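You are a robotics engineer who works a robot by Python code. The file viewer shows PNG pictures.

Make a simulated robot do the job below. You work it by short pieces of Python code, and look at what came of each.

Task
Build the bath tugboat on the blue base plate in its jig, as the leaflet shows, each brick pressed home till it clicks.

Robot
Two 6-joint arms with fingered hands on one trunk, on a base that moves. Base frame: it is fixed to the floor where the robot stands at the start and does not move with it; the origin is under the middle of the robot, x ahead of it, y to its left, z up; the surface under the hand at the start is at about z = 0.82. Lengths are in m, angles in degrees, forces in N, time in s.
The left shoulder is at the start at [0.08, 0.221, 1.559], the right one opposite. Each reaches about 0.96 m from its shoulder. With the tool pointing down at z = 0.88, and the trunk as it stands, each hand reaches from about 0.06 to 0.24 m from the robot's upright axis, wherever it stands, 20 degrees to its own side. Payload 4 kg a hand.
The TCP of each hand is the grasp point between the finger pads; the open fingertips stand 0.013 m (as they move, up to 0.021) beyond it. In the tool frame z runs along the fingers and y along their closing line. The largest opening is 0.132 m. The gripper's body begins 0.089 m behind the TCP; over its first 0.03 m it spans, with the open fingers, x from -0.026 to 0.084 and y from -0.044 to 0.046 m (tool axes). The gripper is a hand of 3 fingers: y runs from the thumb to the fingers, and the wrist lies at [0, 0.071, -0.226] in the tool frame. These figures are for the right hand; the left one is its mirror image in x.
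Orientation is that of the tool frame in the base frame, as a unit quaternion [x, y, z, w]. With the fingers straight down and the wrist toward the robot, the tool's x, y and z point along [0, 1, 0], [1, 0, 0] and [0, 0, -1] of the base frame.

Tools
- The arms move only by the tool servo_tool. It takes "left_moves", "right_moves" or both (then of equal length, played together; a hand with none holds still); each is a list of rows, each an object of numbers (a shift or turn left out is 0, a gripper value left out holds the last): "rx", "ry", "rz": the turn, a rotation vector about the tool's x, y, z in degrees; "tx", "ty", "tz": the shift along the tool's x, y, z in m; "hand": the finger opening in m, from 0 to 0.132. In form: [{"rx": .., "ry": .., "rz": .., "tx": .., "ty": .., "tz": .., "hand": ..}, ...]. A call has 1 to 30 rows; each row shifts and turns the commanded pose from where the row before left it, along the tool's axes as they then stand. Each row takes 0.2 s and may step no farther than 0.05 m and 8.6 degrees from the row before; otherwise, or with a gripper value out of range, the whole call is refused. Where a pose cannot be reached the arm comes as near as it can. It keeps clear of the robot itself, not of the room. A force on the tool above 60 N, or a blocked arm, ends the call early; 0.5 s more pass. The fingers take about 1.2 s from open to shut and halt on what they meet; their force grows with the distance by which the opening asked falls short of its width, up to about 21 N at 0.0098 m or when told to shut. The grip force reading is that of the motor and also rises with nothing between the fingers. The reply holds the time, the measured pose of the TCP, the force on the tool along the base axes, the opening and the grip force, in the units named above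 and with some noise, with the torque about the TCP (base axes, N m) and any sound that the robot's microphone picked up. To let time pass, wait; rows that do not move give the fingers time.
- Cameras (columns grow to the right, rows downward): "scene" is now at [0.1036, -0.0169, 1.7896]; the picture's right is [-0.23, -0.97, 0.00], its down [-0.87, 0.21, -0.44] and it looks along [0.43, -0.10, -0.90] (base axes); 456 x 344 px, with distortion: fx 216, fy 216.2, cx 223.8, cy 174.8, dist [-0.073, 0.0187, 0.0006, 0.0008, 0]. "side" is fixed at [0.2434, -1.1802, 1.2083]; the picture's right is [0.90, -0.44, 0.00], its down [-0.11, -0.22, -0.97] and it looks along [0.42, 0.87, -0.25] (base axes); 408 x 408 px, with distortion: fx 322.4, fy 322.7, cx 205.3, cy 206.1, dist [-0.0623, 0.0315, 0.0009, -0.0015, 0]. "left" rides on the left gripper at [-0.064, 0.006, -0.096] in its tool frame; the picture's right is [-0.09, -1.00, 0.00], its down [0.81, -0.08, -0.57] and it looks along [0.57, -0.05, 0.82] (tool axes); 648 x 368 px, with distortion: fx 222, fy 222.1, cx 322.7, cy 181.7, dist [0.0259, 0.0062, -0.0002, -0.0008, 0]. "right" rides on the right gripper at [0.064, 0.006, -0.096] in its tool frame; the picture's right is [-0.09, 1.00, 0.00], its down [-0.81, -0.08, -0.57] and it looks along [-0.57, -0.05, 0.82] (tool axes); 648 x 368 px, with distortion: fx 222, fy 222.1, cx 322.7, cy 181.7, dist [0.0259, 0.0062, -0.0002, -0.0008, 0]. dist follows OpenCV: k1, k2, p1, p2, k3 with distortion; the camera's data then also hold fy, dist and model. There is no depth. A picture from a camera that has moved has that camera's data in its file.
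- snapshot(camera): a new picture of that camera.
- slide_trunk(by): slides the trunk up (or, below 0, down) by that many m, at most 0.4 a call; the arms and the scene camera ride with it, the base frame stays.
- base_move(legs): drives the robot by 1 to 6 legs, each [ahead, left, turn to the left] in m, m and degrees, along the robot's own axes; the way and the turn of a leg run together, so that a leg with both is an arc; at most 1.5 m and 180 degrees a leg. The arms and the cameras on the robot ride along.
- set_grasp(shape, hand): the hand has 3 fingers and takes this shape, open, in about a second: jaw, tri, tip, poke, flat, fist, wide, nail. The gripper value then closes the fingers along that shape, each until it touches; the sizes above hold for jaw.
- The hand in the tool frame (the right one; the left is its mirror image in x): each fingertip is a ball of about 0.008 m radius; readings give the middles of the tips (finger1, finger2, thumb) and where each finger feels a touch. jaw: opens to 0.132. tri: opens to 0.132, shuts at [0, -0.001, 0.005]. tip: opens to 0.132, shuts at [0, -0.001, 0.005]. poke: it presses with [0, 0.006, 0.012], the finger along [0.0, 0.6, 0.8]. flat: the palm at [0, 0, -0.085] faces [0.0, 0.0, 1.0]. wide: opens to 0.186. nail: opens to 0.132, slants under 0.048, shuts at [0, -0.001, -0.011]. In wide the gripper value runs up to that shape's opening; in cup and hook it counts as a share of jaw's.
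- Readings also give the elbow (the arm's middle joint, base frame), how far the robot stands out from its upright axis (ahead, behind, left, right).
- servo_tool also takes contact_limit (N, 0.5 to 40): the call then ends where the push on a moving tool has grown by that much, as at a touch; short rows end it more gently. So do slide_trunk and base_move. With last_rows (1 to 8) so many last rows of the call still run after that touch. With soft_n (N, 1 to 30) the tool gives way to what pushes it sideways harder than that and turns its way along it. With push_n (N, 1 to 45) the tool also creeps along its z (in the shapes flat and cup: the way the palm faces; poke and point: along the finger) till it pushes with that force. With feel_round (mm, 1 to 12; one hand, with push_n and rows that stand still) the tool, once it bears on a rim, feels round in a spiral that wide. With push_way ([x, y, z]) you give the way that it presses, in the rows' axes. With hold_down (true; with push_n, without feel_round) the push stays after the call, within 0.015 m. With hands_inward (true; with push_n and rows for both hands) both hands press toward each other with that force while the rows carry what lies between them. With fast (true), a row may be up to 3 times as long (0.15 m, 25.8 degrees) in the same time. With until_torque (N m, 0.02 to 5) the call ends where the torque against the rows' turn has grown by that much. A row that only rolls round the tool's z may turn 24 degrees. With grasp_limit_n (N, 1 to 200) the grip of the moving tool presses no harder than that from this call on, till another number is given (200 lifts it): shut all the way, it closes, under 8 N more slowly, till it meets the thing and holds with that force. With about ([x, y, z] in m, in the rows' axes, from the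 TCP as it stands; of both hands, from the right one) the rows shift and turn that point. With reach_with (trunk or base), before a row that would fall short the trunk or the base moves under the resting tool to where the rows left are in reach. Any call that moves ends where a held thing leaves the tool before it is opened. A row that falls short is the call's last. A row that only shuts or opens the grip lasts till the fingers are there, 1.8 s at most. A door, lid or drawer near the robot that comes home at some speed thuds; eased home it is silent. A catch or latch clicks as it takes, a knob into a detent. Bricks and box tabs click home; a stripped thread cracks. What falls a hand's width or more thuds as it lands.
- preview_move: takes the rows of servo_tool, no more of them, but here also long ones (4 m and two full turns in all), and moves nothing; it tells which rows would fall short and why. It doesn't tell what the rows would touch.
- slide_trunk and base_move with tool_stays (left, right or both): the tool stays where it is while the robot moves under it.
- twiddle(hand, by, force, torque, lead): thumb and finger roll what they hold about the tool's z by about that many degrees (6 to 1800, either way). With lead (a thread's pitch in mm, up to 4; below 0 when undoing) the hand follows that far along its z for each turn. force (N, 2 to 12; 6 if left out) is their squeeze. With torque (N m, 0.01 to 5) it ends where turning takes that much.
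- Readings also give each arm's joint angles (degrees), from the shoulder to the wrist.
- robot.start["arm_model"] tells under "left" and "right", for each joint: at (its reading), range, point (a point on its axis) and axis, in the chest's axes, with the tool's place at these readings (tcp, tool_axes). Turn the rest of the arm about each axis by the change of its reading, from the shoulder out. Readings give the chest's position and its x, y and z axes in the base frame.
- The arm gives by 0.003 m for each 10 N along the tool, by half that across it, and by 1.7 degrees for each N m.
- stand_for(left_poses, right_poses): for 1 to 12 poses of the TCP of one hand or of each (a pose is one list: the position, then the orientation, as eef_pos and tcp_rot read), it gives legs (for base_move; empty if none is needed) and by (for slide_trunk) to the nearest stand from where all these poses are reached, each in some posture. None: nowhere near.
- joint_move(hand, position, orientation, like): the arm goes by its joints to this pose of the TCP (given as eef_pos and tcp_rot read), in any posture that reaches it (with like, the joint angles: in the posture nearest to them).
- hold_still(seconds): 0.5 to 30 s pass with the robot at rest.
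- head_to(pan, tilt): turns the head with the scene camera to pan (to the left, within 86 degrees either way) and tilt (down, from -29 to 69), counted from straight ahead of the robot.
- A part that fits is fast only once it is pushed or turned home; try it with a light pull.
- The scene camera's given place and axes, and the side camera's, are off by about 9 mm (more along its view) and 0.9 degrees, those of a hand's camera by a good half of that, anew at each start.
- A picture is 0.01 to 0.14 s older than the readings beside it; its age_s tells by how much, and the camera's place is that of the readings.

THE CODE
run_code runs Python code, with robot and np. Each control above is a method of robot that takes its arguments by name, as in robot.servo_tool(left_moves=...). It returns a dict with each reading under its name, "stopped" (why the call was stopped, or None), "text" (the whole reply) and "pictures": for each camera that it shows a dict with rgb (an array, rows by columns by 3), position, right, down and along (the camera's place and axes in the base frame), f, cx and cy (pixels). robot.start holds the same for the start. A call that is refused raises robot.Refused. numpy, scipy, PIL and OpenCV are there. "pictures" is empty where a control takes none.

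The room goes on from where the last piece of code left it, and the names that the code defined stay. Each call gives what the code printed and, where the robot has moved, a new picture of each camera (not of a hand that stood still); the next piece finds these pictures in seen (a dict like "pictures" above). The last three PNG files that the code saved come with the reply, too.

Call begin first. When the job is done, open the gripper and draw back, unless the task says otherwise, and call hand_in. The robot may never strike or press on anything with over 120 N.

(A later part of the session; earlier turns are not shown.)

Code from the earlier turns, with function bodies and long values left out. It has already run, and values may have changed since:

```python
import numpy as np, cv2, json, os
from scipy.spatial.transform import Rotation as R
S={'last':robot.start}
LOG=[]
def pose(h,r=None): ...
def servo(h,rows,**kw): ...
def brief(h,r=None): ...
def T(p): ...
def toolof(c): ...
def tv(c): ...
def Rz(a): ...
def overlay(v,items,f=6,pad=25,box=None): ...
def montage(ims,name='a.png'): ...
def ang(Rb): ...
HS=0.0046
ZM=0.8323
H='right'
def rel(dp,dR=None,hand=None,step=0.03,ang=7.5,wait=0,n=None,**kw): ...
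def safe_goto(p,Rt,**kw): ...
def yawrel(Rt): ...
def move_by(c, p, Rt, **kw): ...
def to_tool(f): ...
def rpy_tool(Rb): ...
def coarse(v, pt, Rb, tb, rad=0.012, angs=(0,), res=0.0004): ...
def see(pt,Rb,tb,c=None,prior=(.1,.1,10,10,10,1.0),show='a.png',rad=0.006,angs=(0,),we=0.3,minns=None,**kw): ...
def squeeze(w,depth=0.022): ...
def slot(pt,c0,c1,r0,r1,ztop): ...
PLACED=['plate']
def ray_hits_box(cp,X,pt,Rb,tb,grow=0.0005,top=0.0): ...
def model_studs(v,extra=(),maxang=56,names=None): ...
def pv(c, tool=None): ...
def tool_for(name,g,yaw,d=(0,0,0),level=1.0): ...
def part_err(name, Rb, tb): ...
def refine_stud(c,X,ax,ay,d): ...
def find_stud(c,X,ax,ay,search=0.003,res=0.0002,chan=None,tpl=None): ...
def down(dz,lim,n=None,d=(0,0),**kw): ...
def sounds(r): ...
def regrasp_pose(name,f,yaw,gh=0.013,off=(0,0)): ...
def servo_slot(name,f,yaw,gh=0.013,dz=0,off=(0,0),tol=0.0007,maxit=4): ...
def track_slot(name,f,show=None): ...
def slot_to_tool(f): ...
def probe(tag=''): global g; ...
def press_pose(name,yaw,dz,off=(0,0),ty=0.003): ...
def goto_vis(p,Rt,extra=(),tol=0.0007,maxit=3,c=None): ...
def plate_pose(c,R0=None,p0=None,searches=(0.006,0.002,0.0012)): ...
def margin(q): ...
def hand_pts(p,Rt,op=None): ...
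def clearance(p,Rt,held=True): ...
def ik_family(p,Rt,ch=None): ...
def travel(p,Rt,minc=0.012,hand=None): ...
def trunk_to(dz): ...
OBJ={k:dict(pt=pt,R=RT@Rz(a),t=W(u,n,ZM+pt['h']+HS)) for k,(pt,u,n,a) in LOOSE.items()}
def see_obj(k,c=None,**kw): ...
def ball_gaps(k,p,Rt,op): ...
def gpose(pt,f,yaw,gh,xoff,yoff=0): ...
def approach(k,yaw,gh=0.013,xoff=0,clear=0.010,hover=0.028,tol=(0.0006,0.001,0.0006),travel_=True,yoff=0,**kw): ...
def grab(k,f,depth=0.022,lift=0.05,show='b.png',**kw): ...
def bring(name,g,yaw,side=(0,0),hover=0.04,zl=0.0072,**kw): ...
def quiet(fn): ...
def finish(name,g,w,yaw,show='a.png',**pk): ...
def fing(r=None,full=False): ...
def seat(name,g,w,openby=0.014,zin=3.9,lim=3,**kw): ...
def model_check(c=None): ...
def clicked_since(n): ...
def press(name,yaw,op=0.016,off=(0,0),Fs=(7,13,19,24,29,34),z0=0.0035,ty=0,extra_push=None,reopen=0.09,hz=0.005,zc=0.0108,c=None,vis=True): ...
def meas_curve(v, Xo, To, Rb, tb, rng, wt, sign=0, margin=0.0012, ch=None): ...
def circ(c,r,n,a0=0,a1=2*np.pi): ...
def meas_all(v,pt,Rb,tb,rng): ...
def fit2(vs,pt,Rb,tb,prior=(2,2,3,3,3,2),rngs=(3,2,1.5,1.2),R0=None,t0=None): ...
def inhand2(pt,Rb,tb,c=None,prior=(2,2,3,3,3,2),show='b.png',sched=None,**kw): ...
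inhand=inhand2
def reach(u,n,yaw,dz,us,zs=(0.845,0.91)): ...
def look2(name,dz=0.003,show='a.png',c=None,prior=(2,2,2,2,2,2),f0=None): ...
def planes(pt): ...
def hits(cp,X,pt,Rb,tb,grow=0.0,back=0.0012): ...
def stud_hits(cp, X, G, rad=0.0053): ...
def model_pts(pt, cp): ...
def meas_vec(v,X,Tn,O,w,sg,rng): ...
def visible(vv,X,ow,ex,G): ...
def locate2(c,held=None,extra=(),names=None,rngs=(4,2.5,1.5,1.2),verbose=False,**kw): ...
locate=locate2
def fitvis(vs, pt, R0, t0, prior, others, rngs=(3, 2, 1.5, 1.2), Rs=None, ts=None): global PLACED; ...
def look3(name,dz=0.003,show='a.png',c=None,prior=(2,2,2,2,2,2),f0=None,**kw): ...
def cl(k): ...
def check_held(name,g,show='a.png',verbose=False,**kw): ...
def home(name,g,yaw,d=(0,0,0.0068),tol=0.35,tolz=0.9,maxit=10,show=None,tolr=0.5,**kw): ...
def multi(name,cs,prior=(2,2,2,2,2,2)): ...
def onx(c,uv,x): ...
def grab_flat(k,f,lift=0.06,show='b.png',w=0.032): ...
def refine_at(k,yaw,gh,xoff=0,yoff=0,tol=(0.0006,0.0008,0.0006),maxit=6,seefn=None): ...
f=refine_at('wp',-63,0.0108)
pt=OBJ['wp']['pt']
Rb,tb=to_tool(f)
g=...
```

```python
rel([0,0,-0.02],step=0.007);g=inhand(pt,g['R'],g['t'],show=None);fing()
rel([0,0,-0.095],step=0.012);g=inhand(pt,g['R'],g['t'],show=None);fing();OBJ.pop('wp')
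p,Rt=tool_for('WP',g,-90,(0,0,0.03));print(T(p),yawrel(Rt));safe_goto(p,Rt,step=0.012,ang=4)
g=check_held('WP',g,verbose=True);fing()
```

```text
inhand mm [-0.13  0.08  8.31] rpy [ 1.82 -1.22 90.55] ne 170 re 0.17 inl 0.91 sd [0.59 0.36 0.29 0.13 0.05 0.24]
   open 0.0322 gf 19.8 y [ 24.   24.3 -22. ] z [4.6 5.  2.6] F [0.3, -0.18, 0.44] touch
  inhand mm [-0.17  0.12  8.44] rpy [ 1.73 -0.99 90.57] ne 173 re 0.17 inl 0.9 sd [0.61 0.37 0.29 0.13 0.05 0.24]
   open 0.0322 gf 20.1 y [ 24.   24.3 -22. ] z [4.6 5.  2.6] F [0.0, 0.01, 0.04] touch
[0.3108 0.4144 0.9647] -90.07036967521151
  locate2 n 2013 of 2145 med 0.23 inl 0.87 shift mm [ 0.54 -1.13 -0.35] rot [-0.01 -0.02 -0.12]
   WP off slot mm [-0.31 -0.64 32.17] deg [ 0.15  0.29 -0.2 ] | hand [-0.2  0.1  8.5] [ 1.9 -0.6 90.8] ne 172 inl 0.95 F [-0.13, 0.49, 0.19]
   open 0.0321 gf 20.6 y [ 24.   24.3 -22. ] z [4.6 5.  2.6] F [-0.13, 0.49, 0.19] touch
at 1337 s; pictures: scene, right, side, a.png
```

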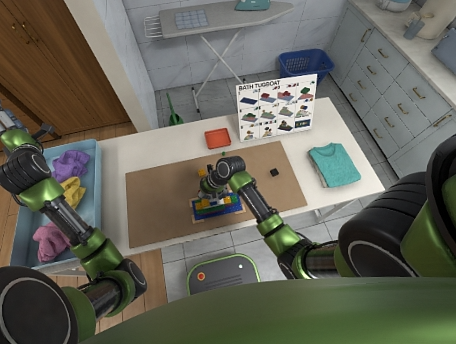

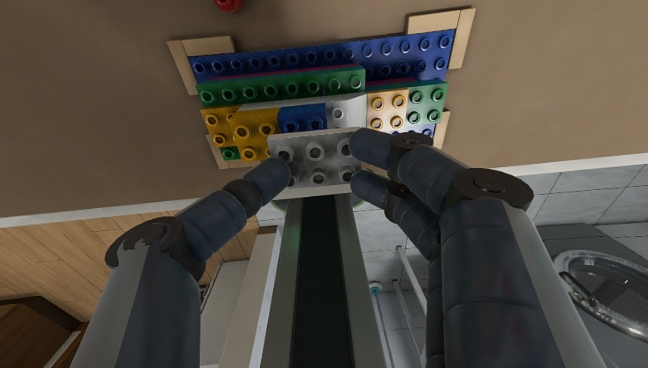

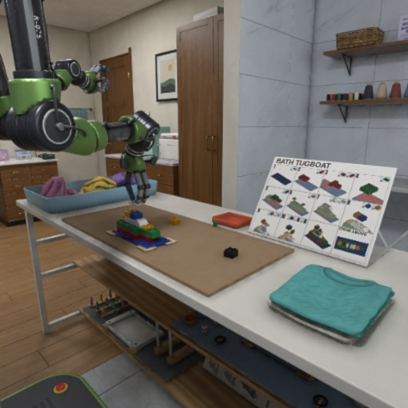

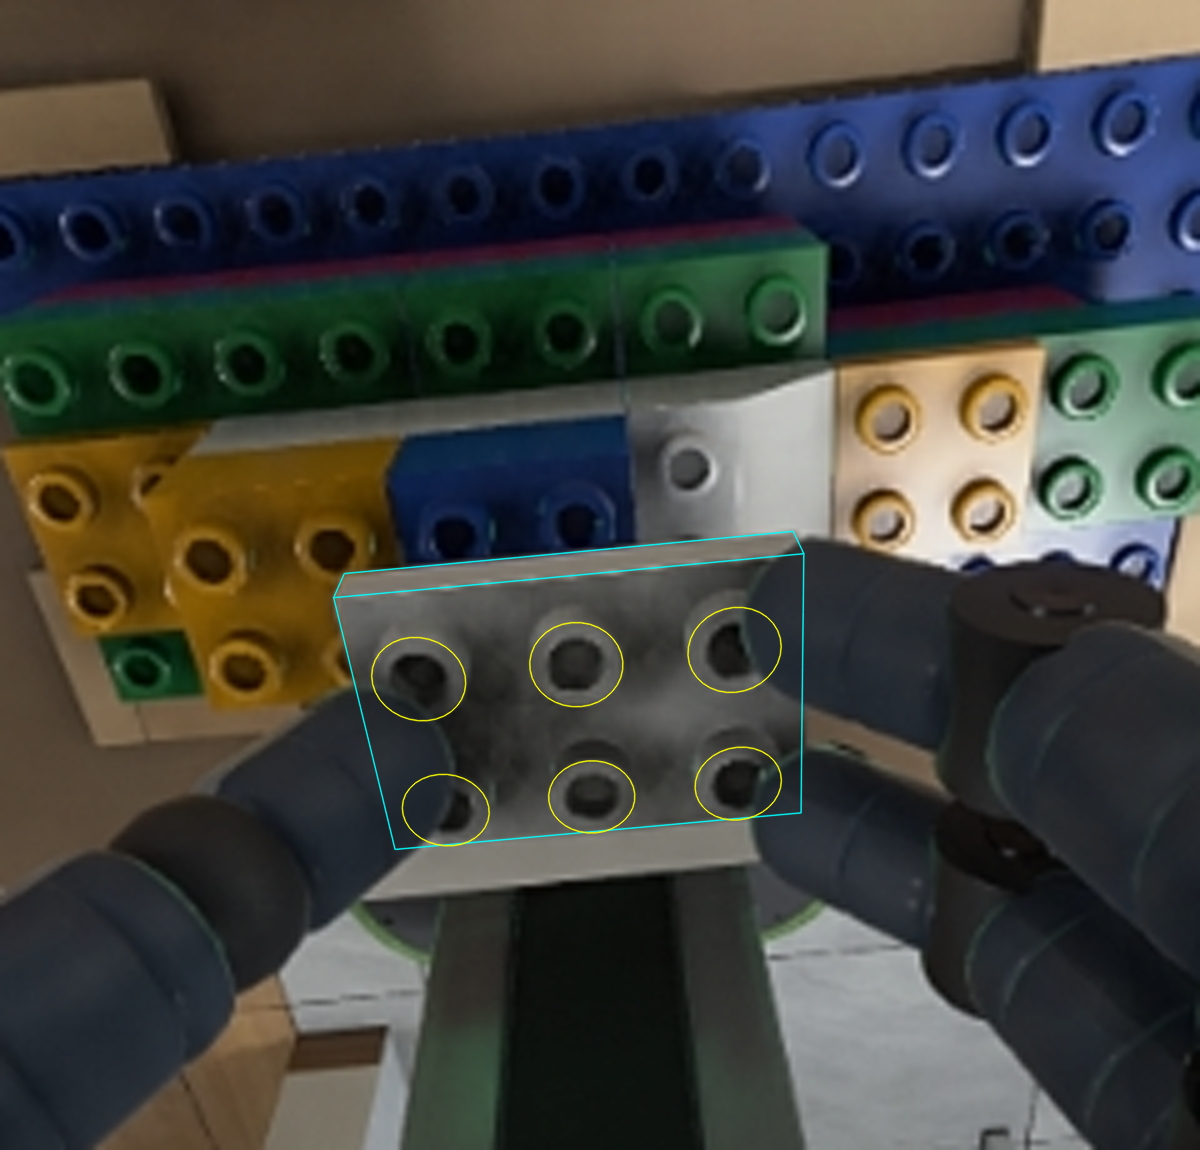

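```python
r=move_by(g['c'],*tool_for('WP',g,-90,(0,0,0.008)),contact_limit=3);g=check_held('WP',g,show=None)
g=home('WP',g,-90,d=(0,0,0.0063),tol=0.3)
d,rv=g['err'];down(d[2]/1000-0.0026,3,d=-d[:2]/1000*0.6);g=check_held('WP',g);fing()
```

```text
WP off slot mm [0.95 1.39 9.18] deg [-0.2  -0.35 -0.07] | hand [-0.1  0.1  8.3] [ 1.8 -0.8 90.7] ne 172 inl 0.95 F [-0.01, -0.06, -0.34]
   WP off slot mm [-0.11 -0.4   5.66] deg [-0.24 -0.3  -0.12] | hand [-0.1  0.1  8.4] [ 1.9 -0.9 90.7] ne 173 inl 0.94 F [-0.3, -0.47, 0.26]
   WP off slot mm [0.4  0.37 6.17] deg [-0.16 -0.29 -0.11] | hand [-0.1  0.1  8.4] [ 1.8 -0.8 90.7] ne 173 inl 0.95 F [-0.19, 0.16, -0.11]
   WP off slot mm [0.61 0.11 5.53] deg [-0.13 -0.28 -0.12] | hand [-0.1  0.1  8.4] [ 1.9 -0.8 90.7] ne 173 inl 0.94 F [-0.23, 0.28, -0.26]
   WP off slot mm [ 0.55 -1.06  6.04] deg [-0.16 -0.35 -0.09] | hand [-0.1  0.1  8.4] [ 1.8 -0.8 90.7] ne 172 inl 0.94 F [0.24, 0.2, 0.04]
   WP off slot mm [-0.04  0.03  5.51] deg [-0.18 -0.28 -0.11] | hand [-0.1  0.1  8.4] [ 1.9 -0.8 90.7] ne 171 inl 0.95 F [0.28, -0.14, 0.04]
  down 0.00290574324513696 F [-1.6, -0.5, 2.1] z 0.9383 free
   WP off slot mm [-0.23 -0.33  3.26] deg [-0.48 -0.43  0.11] | hand [-0.1  0.3  8.3] [ 1.7 -1.1 90.5] ne 169 inl 0.95 F [-2.24, -0.45, 2.31]
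   open 0.0322 gf 20.0 y [ 24.   24.7 -22. ] z [4.6 5.5 2.6] F [-2.24, -0.45, 2.31] touch
at 1347 s; pictures: scene, right, side, a.png
```

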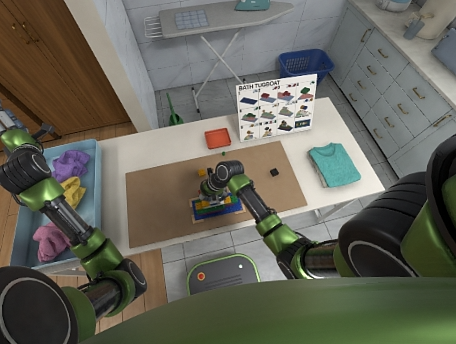

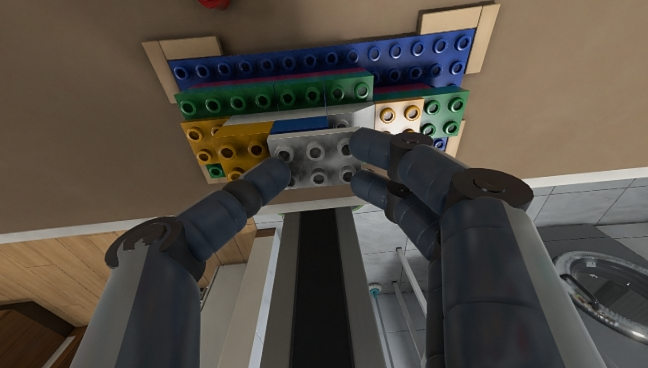

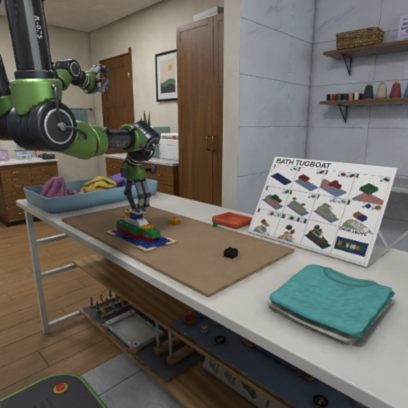

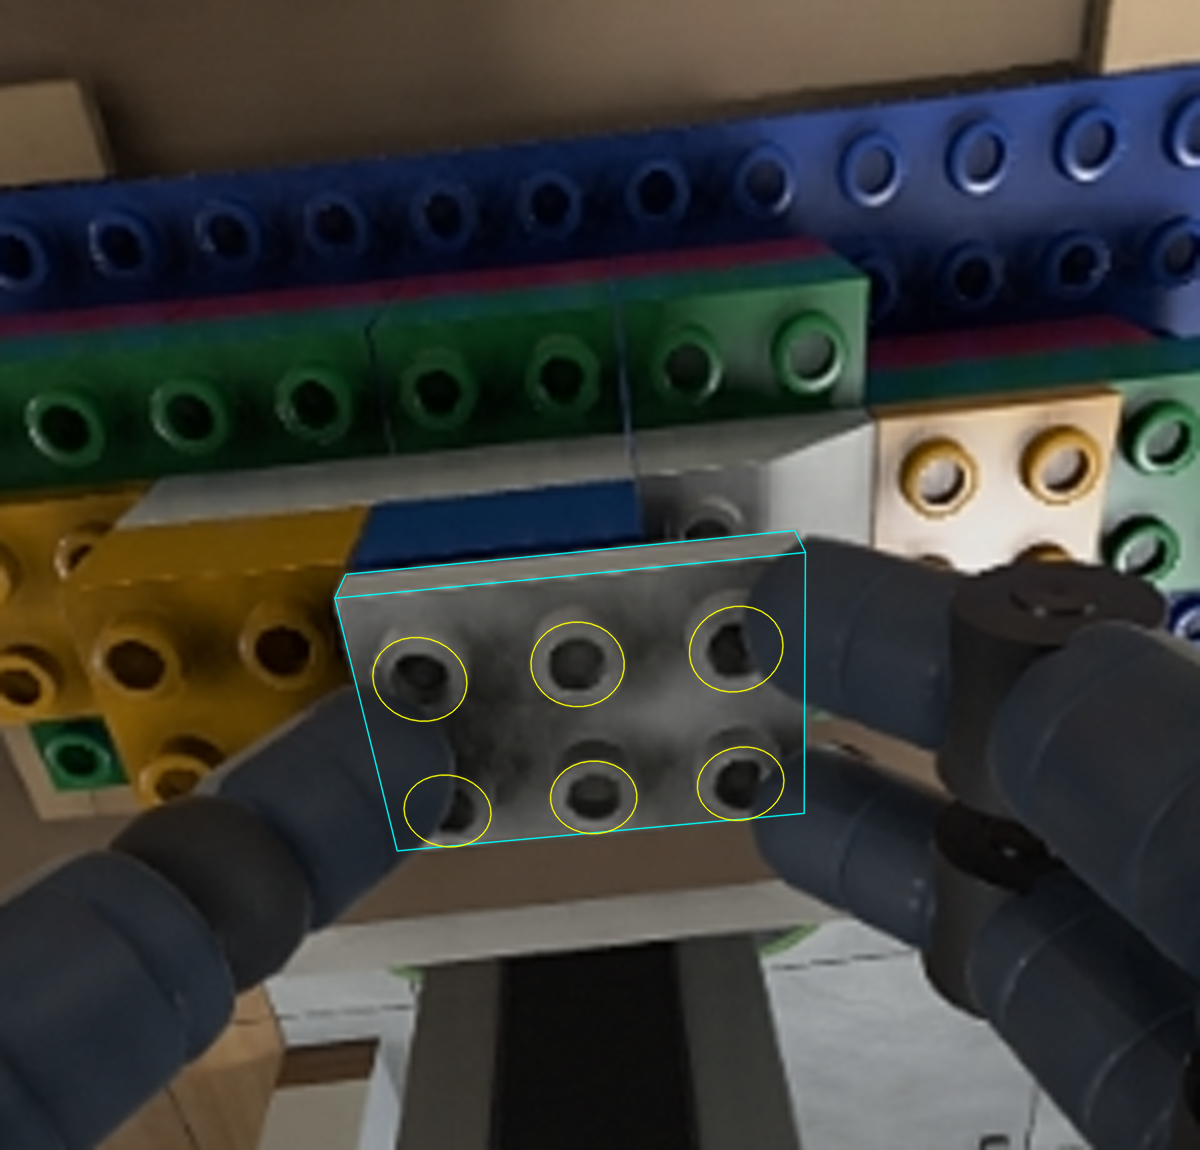

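```python
def push_held(name,g,Fs,maxtilt=3.0):
    n0=len(LOG);lat=np.array(S['last']['right_mean force'][:2])
    for F in Fs:
        d=lat*0.00020;Rt=pose(H)[1];t=Rt.T@np.array([d[0],d[1],0])/4
        r=servo(H,[{'tx':float(t[0]),'ty':float(t[1])}]*4+[{}]*3,push_n=F);Fm=np.array(r.get('right_mean force',r['right_force']))
        lat=Fm[:2]*1.2 if np.linalg.norm(Fm[:2])>0.7 else np.zeros(2)
        print('  push',F,r.get('heard',''),'F',Fm,'T',r['right_torque'],'open',r['right_opening'],'gf',r['right_grip_force'],r['stopped'] or '')
        g=check_held(name,g,show='a.png')
        if clicked_since(n0) or r['stopped'] or np.abs(g['err'][1][:2]).max()>maxtilt: break
    return g,clicked_since(n0)
g,ok=push_held('WP',g,(6,10,14,18));print(ok);fing()
```

```text
push 6  F [-2.97 -1.15  5.71] T [0.04, 0.03, -0.01] open 0.0322 gf 20.0 
   WP off slot mm [-0.22 -0.27  2.79] deg [-0.25  0.15  0.06] | hand [-0.1  0.5  8.1] [ 2.2 -0.9 90.5] ne 177 inl 0.89 F [-1.04, -0.51, 5.82]
  push 10  F [-0.99 -1.66  8.23] T [0.07, 0.01, 0.02] open 0.0313 gf 18.0 
   WP off slot mm [-0.32 -0.36  1.5 ] deg [-0.83  1.62 -0.04] | hand [-0.1 -0.3  7.5] [ 3.6 -1.5 90.6] ne 163 inl 0.93 F [-1.14, -2.16, 10.52]
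   SOUND 1352.3 heard click
  push 14 click F [ 0.53 -1.34 13.08] T [-0.02, 0.09, -0.02] open 0.0316 gf 19.1 
   WP off slot mm [-0.35 -0.27 -0.1 ] deg [-1.14  1.68 -0.2 ] | hand [ 0.  -0.1  7.2] [ 3.7 -1.9 90.8] ne 161 inl 0.93 F [-0.23, -2.15, 15.1]
True
   open 0.0317 gf 18.5 y [ 24.1  24.2 -17.8] z [4.7 4.7 0.8] F [-0.23, -2.15, 15.1] touch
at 1353 s; pictures: scene, right, side, a.png
```

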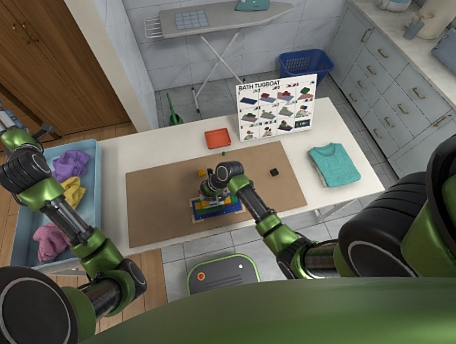

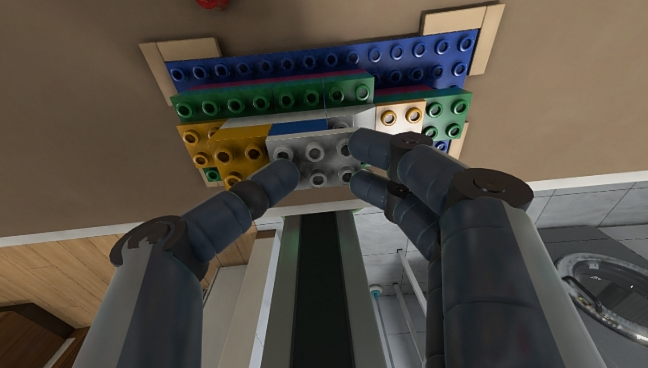

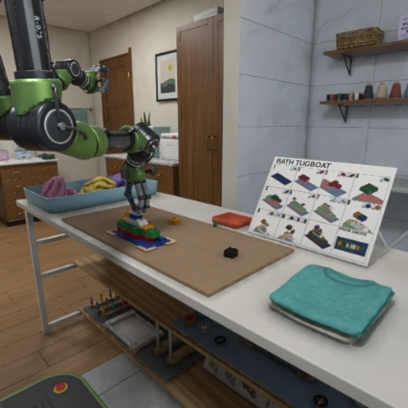

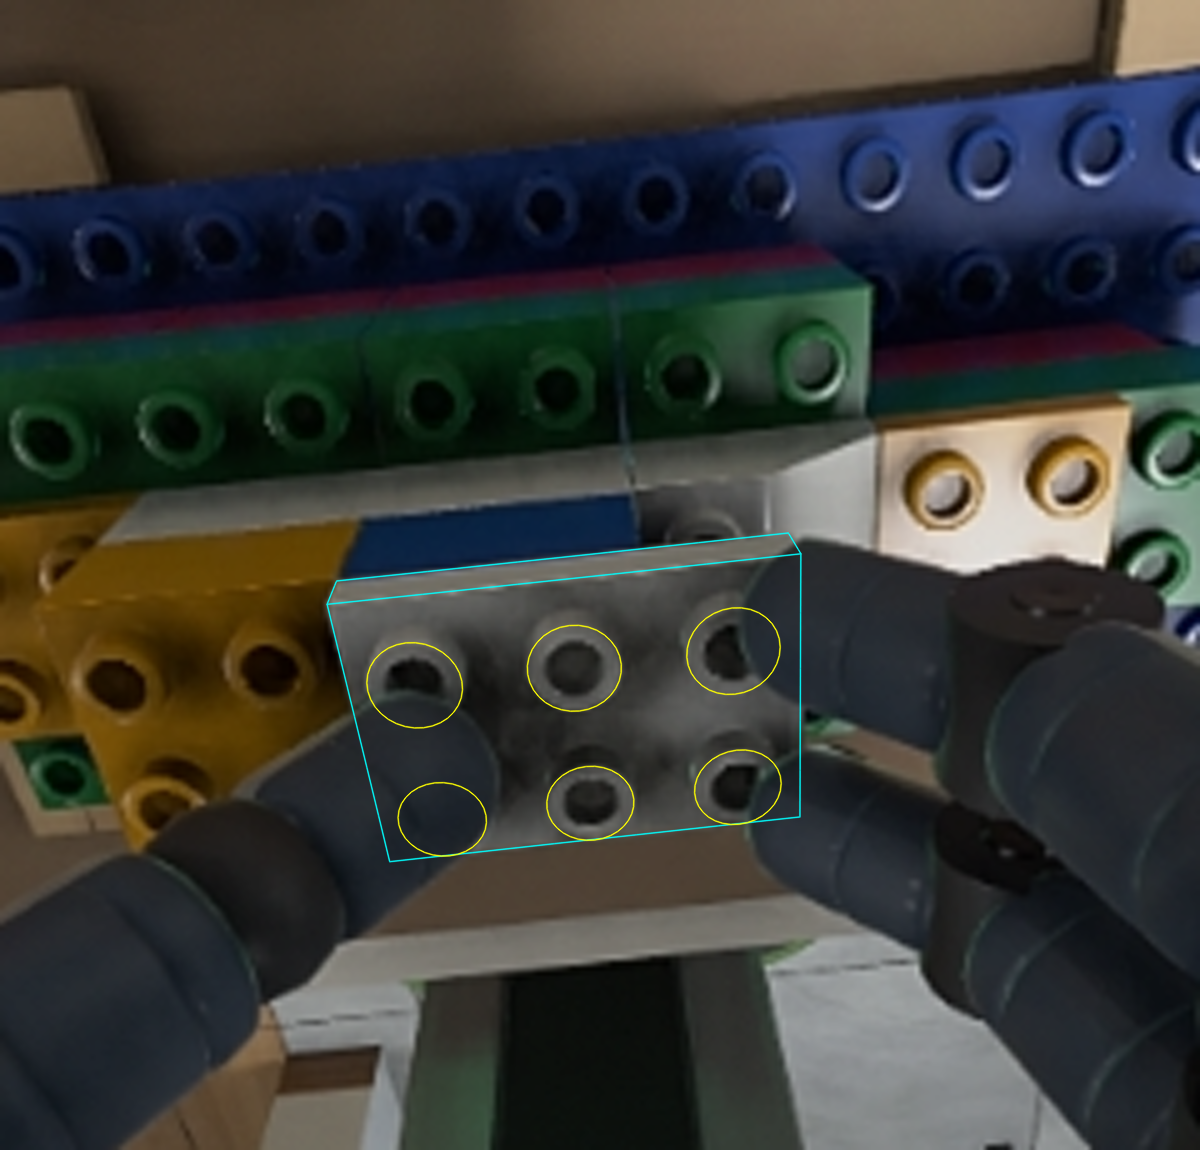

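```python
PLACED.append('WP')
servo(H,[{'tz':-0.001}]*3+[{}]);fing()
servo(H,[{'hand':0.064},{},{}]);fing()
rel([0,0,-0.022],step=0.005)
f=look3('WP',0);cA=f['c'];locate(cA,verbose=True);
```

```text
open 0.0316 gf 18.5 y [ 24.1  24.2 -17.8] z [4.7 4.7 0.8] F [-0.6, 0.6, 9.2] touch
   open 0.0636 gf 0.1 y [ 40.3  40.  -41.3] z [4.9 4.9 4.6] F [0.41, -0.63, 0.38] touch
   WP lies mm [-0.14 -0.05  0.1 ] top [-0.05  0.08  0.1 ] deg [-0.68  0.43 -0.  ] ne 256 inl 0.94 sd [0.34 0.39 0.18 0.04 0.09 0.19] nloc 1925
  locate2 n 2214 of 2289 med 0.22 inl 0.89 shift mm [ 0.93 -1.5   0.83] rot [-0.01  0.1  -0.14]
at 1358 s; pictures: scene, right, side, a.png
```

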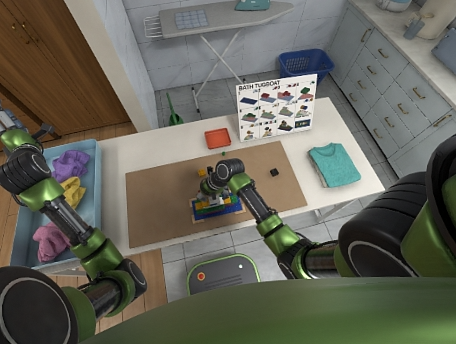

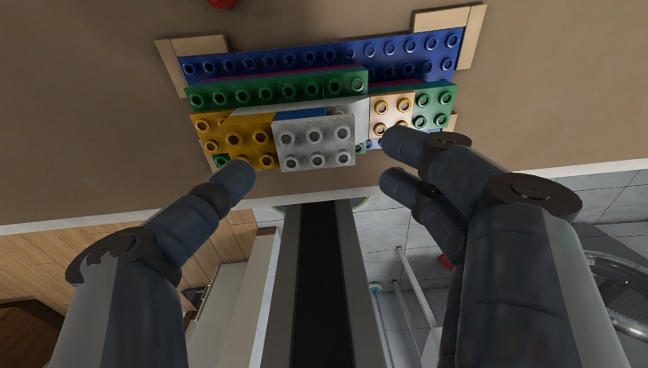

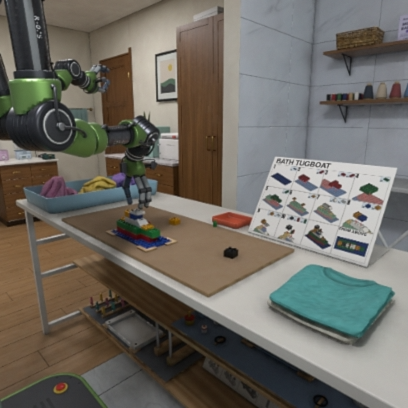

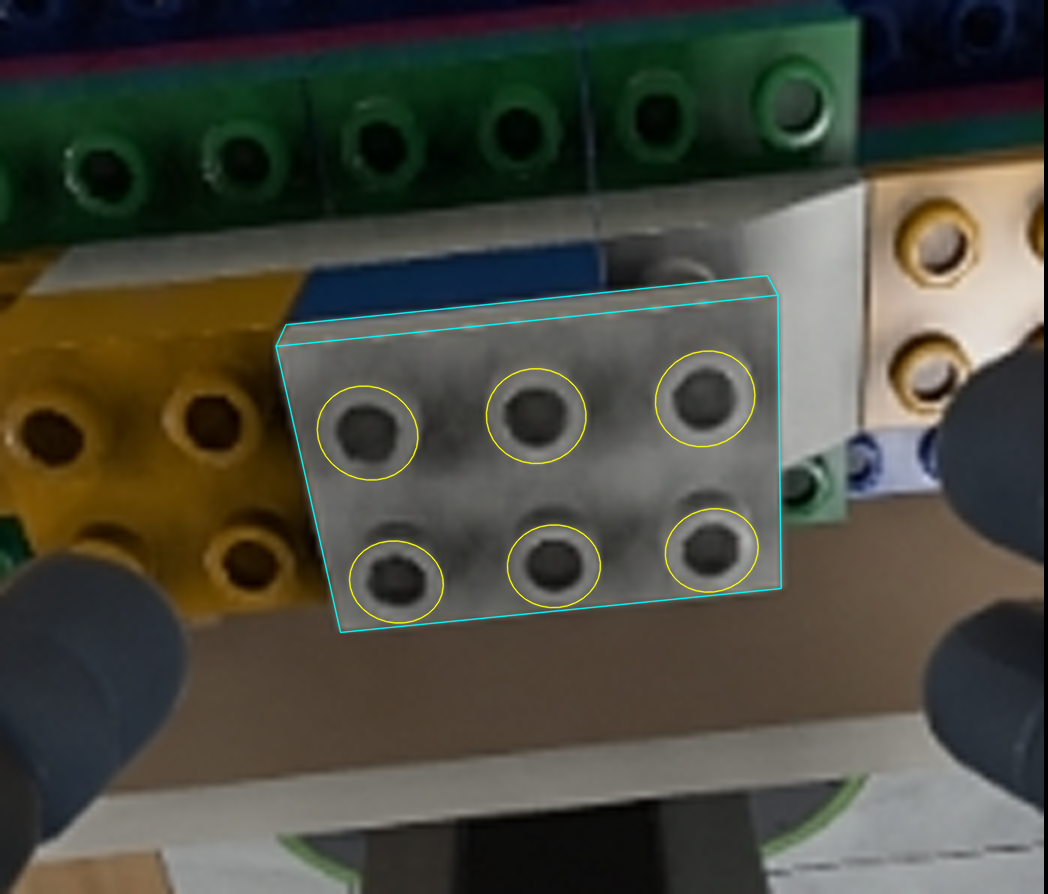

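```python
rel([0,0,-0.015]);trunk_to(-0.06)
f=quiet(approach)('y1',-83,xoff=-0.0005);g=quiet(grab)('y1',f,show=None);rel([0,0,-0.08])
p,Rt=tool_for('Y2',g,180,(-0.002,0,0.055));travel(p,Rt);trunk_to(0.0)
g=quiet(bring)('Y2',g,180,side=(-0.002,0),hover=0.04,zl=0.0072)
g=quiet(home)('Y2',g,180,d=(-0.0006,0,0.0059),tolz=0.7,show='a.png');fing()
```

```text
trunk [0.088, -0.2534, 1.4995] None [0.3086 0.4153 0.968 ]
  travel rows 9 clear 0.019 q [-14.8, 27.4, 0.0, 60.3, 39.7, -82.9, 94.4] err 0.002
  yaw -81.4 w 0.032 gaps {}
  err mm [ 0.35  0.44 -0.93] deg [0.   0.01 0.23]
  see [0.2832 0.5962 0.8555] ang 8.69 ns 4 ne 110 rs 0.09 re 0.21
  err mm [-0.1  -0.94  0.13] deg [ 0.04  0.13 -0.27]
  inhand mm [-0.92  1.92 -6.63] rpy [ 2.53 -0.57 89.99] ne 156 re 0.17 inl 0.9 sd [0.39 0.24 0.24 0.15 0.05 0.22]
  inhand mm [-1.04  1.82 -6.48] rpy [ 2.08 -0.66 89.88] ne 158 re 0.19 inl 0.88 sd [0.36 0.24 0.24 0.14 0.05 0.22]
   open 0.031 gf 21.0 y [ 22.3  22.1 -20.3] z [4.1 4.  2. ] F [-0.13, -0.12, -0.52] touch
  travel rows 40 clear 0.032 q [-39.1, -2.9, 0.0, 114.9, -24.1, -82.1, -143.5] err 0.0014
  trunk [0.0872, -0.2533, 1.555] None [0.2714 0.4158 0.9867]
  travel rows 2 clear 0.023 q [-39.3, -4.3, 0.0, 104.3, -25.2, -71.6, -138.4] err 0.0022
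   Y2 off slot mm [-1.31 -0.96 27.41] deg [-0.54 -0.82 -0.52] | hand [-0.9  0.8 -6.7] [ 0.9  0.  90.1] ne 161 inl 0.9 F [-0.08, 0.12, 0.36]
   Y2 off slot mm [-2.8  -0.49 28.02] deg [ 0.11  0.03 -0.01] | hand [-0.9  0.8 -6.7] [ 0.9 -0.  90.1] ne 161 inl 0.89 F [-0.35, 0.13, -0.03]
   Y2 off slot mm [-1.85  0.8   8.17] deg [ 0.06 -0.08 -0.01] | hand [-0.9  0.8 -6.7] [ 0.9  0.  90. ] ne 161 inl 0.93 F [0.23, -0.02, -0.38]
   Y2 off slot mm [-1.83  0.72  5.83] deg [0.94 2.36 0.09] | hand [-0.4  0.9 -6.6] [ 0.5 -0.1 90.2] ne 131 inl 0.96 F [-0.07, -0.31, 0.03]
   Y2 off slot mm [ 0.53 -0.17  6.48] deg [-0.19 -1.8  -0.28] | hand [ 0.2  1.  -7.4] [ 0.3  1.8 90.5] ne 148 inl 0.82 F [-0.1, -0.03, 0.3]
   Y2 off slot mm [-0.13 -0.15  6.13] deg [ 0.13 -0.66 -0.5 ] | hand [ 0.3  1.  -7.6] [ 0.3  2.3 90.7] ne 143 inl 0.72 F [0.04, 0.27, -0.15]
   open 0.0295 gf 21.4 y [ 21.3  20.7 -20.6] z [4.9 4.7 2.9] F [0.04, 0.27, -0.15] touch
at 1407 s; pictures: scene, right, left, side, a.png
```

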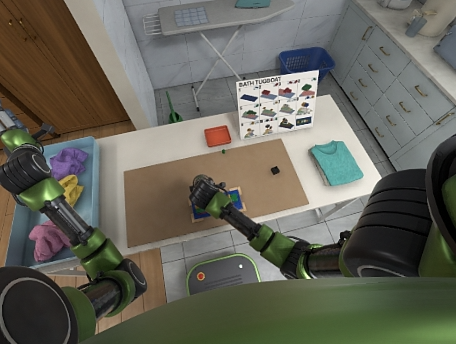

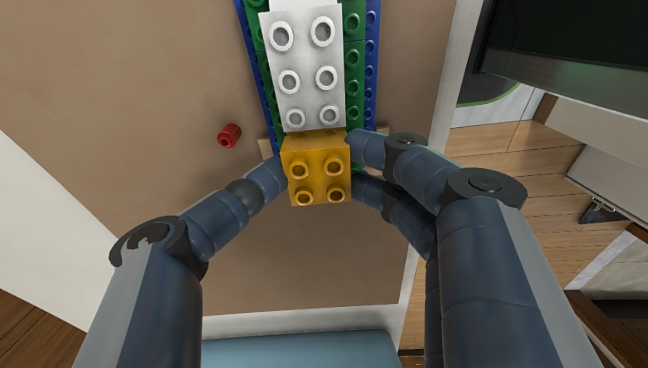

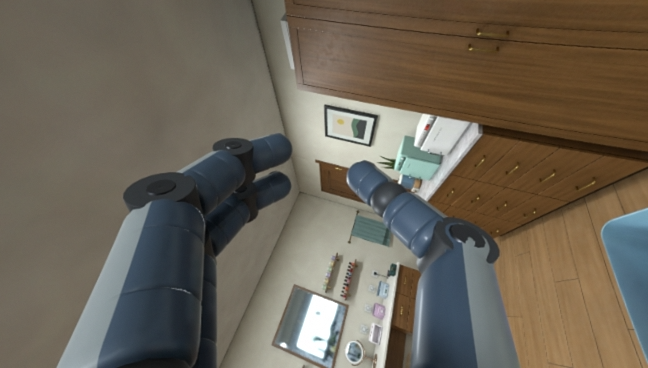

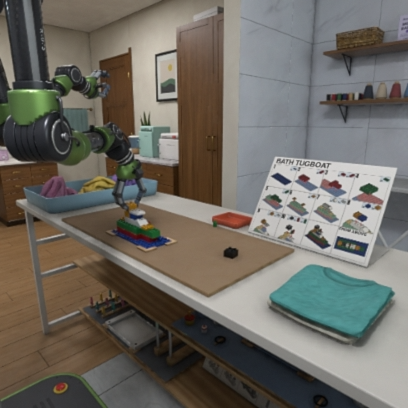

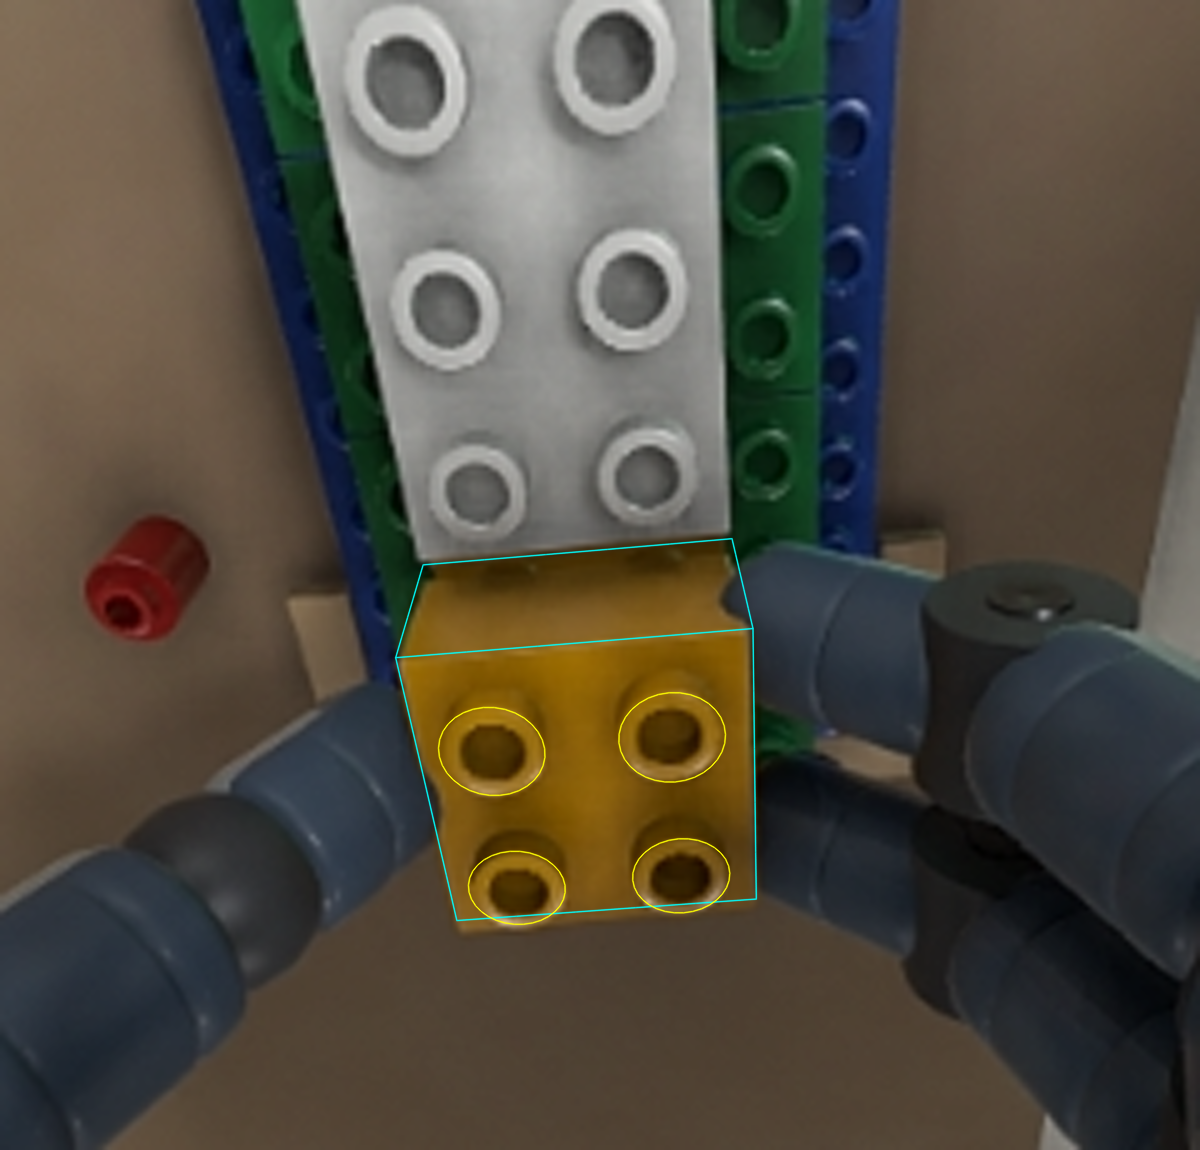

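```python
model_pts0=model_pts;OPT={'nobot':False}
def model_pts(pt,cp):
    m=model_pts0(pt,cp)
    if OPT['nobot'] and pt['kind']!='round':
        ok=m[0][:,2]>-HS-pt['h']+0.006;m=[a[ok] for a in m]
    return m
fitvis0=fitvis
def fitvis(*a,**k):
    OPT['nobot']=OPT.get('want',False)
    try: return fitvis0(*a,**k)
    finally: OPT['nobot']=False
OPT['want']=True
def mkg(t,rpy):
    Rb=R.from_euler('x',rpy[0],degrees=True).as_matrix()@R.from_euler('y',rpy[1],degrees=True).as_matrix()@Rz(rpy[2])@np.diag([1,-1,-1.]);return dict(R=Rb,t=np.array(t)/1000)
g=mkg([-0.9,0.8,-6.7],[0.9,0,90.1]);print(rpy_tool(g['R']))
g=check_held('Y2',g);g=check_held('Y2',g)
```

```text
[ 0.9 -0.  90.1]
   Y2 off slot mm [-2.24  0.17  5.09] deg [0.71 2.66 0.04] | hand [-0.4  0.9 -6.6] [ 0.9 -1.  90.2] ne 131 inl 0.95 F [0.23, -0.3, -0.46]
   Y2 off slot mm [-2.31  0.21  5.09] deg [0.72 2.74 0.03] | hand [-0.5  0.9 -6.6] [ 0.9 -1.  90.2] ne 132 inl 0.95 F [-0.47, -0.04, -0.09]
at 1408 s; pictures: scene, side, a.png
```

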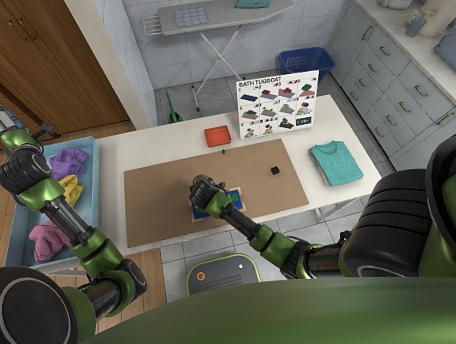

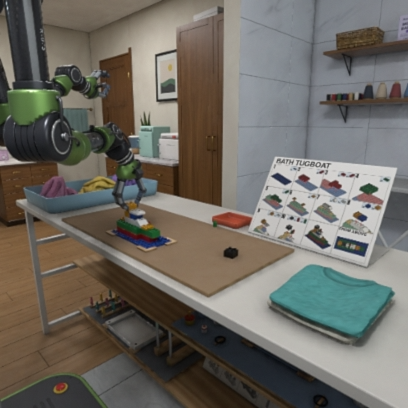

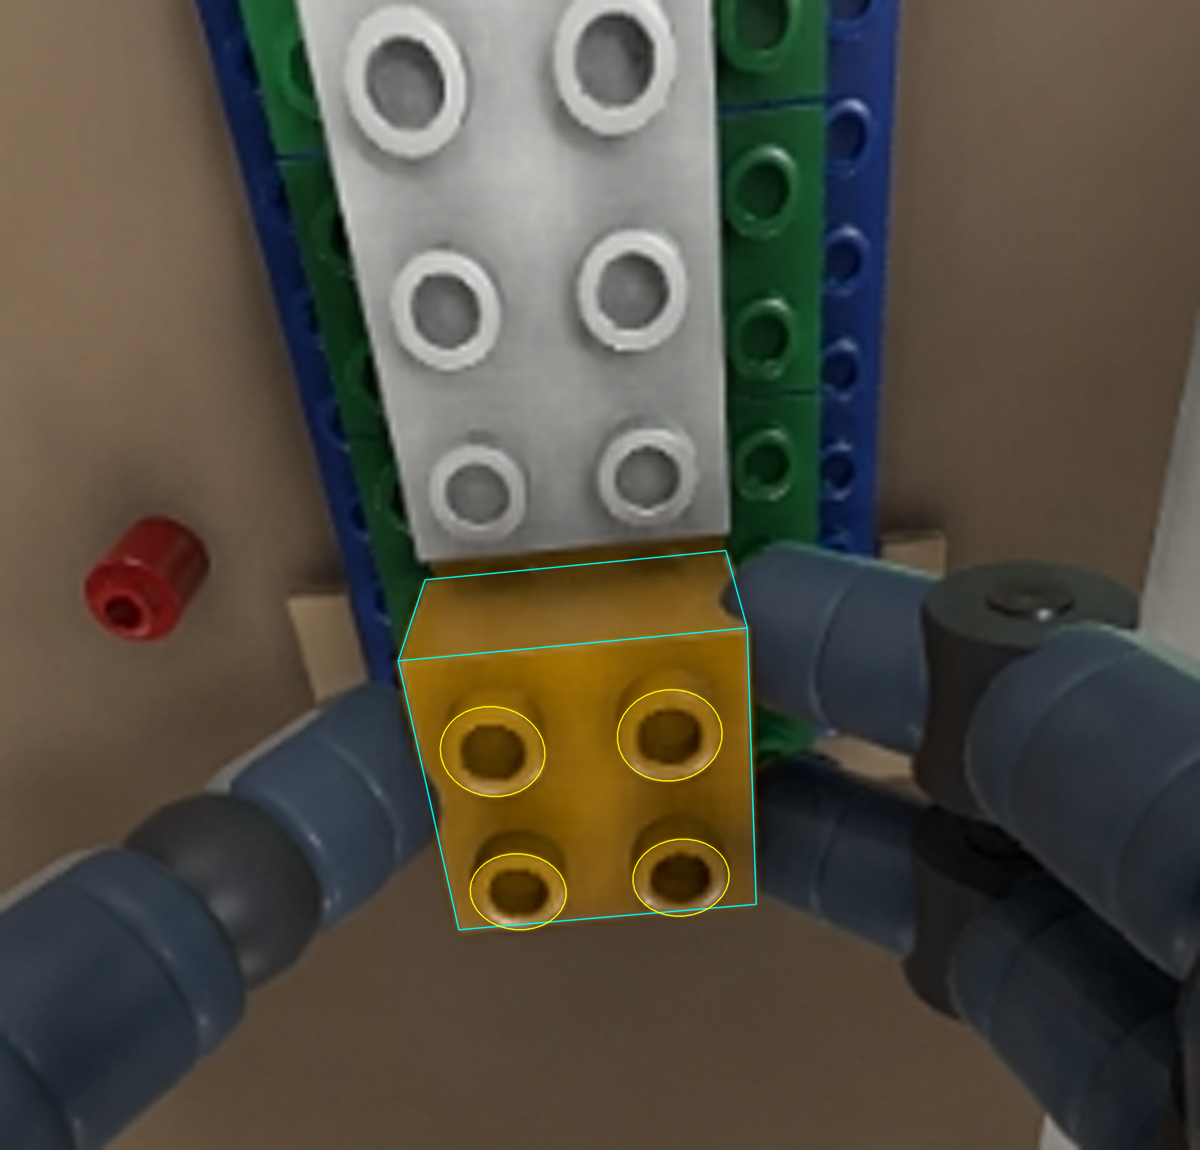

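```python
g=home('Y2',g,180,d=(-0.0012,0,0.0062),tol=0.7,tolr=0.7,maxit=3)
g=home('Y2',g,180,d=(-0.0002,0,0.0058),tolz=0.6,tolr=0.7,show='b.png')
d,rv=g['err']
if np.abs(d[:2]).max()<0.6: g,f=finish('Y2',g,0.032,180,op=0.005,zc=0.012)
```

```text
Y2 off slot mm [-1.88 -0.22  6.48] deg [0.17 0.24 0.08] | hand [-0.5  0.9 -6.6] [ 0.9 -1.1 90.1] ne 132 inl 0.92 F [-0.05, -0.23, -0.06]
   Y2 off slot mm [0.34 0.34 5.82] deg [ 0.11 -0.27  0.18] | hand [-0.6  0.9 -6.6] [ 0.9 -0.6 90. ] ne 133 inl 0.93 F [0.19, 0.15, 0.18]
   Y2 off slot mm [0.32 0.06 5.36] deg [ 0.05 -0.21  0.14] | hand [-0.6  0.8 -6.6] [ 0.8 -0.6 90.1] ne 134 inl 0.95 F [0.17, 0.34, 0.24]
   Y2 off slot mm [0.34 0.06 5.4 ] deg [ 0.03 -0.21  0.14] | hand [-0.6  0.8 -6.6] [ 0.8 -0.6 90.1] ne 134 inl 0.93 F [-0.23, 0.46, -0.06]
   Y2 off slot mm [-0.52  0.03  5.82] deg [ 0.06 -0.35  0.15] | hand [-0.5  0.9 -6.6] [ 0.8 -0.5 90.1] ne 134 inl 0.95 F [-0.33, 0.02, -0.03]
   Y2 off slot mm [ 0.32 -0.52  5.83] deg [ 0.02 -0.4   0.21] | hand [-0.5  0.9 -6.7] [ 0.8 -0.4 90. ] ne 134 inl 0.95 F [-0.21, 0.07, 0.23]
   Y2 off slot mm [-0.35  0.48  6.23] deg [ 0.09 -0.39  0.14] | hand [-0.5  0.9 -6.7] [ 0.8 -0.4 90. ] ne 133 inl 0.95 F [0.0, 0.14, 0.38]
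   Y2 off slot mm [-0.43  0.48  6.19] deg [ 0.08 -0.28  0.17] | hand [-0.5  0.9 -6.6] [ 0.8 -0.5 90. ] ne 134 inl 0.95 F [-0.32, -0.06, 0.24]
   Y2 off slot mm [ 0.41 -0.97  6.65] deg [ 0.01 -0.35  0.21] | hand [-0.6  0.8 -6.6] [ 0.8 -0.4 90. ] ne 135 inl 0.94 F [0.14, 0.27, -0.29]
   Y2 off slot mm [-0.21 -0.02  6.04] deg [ 0.02 -0.39  0.17] | hand [-0.5  0.8 -6.7] [ 0.8 -0.4 90. ] ne 134 inl 0.95 F [-0.45, 0.15, 0.06]
  down 0.0035368946699430603 F [-0.5, 0.4, 1.2] z 0.9357 free
   Y2 off slot mm [-0.02  0.    3.46] deg [ 0.03 -0.06  0.07] | hand [-0.5  0.9 -6.7] [ 0.8 -0.8 90.2] ne 132 inl 0.96 F [-0.25, 0.3, 1.64]
   open 0.0296 gf 21.2 y [ 21.7  20.7 -20.6] z [3.9 4.7 2.9] F [-0.25, 0.3, 1.64] touch
   Y2 lies mm [ 0.24 -0.13  3.49] top [0.15 0.01 3.49] deg [-0.35 -0.2  -0.06] ne 161 inl 0.94 sd [0.35 0.38 0.21 0.13 0.04 0.19] nloc 710
  at [ 0.28 -0.18  0.28] True
  push 7  z 5.3 F [-0.97 -0.39  4.41] open 0.0055 gf 0.0 
  push 13  z 2.0 F [-2.54 -2.58 12.45] open 0.0052 gf 0.0 
   SOUND 1432.3 heard click
  push 19 click z 0.8 F [ 0.42 -2.28 18.89] open 0.0059 gf 0.1 
   open 0.0055 gf 0.0 y [ 10.2  11.1 -12. ] z [5.7 6.5 3.9] F [2.8, 0.2, 10.5] touch
   Y2 lies mm [ 0.53 -0.02  0.44] top [ 0.36 -0.02  0.44] deg [ 0.01 -0.4  -0.45] ne 168 inl 0.96 sd [0.51 0.53 0.25 0.16 0.06 0.34] nloc 983
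Y2 clicked
at 1437 s; pictures: scene, right, side, b.png, a.png
```

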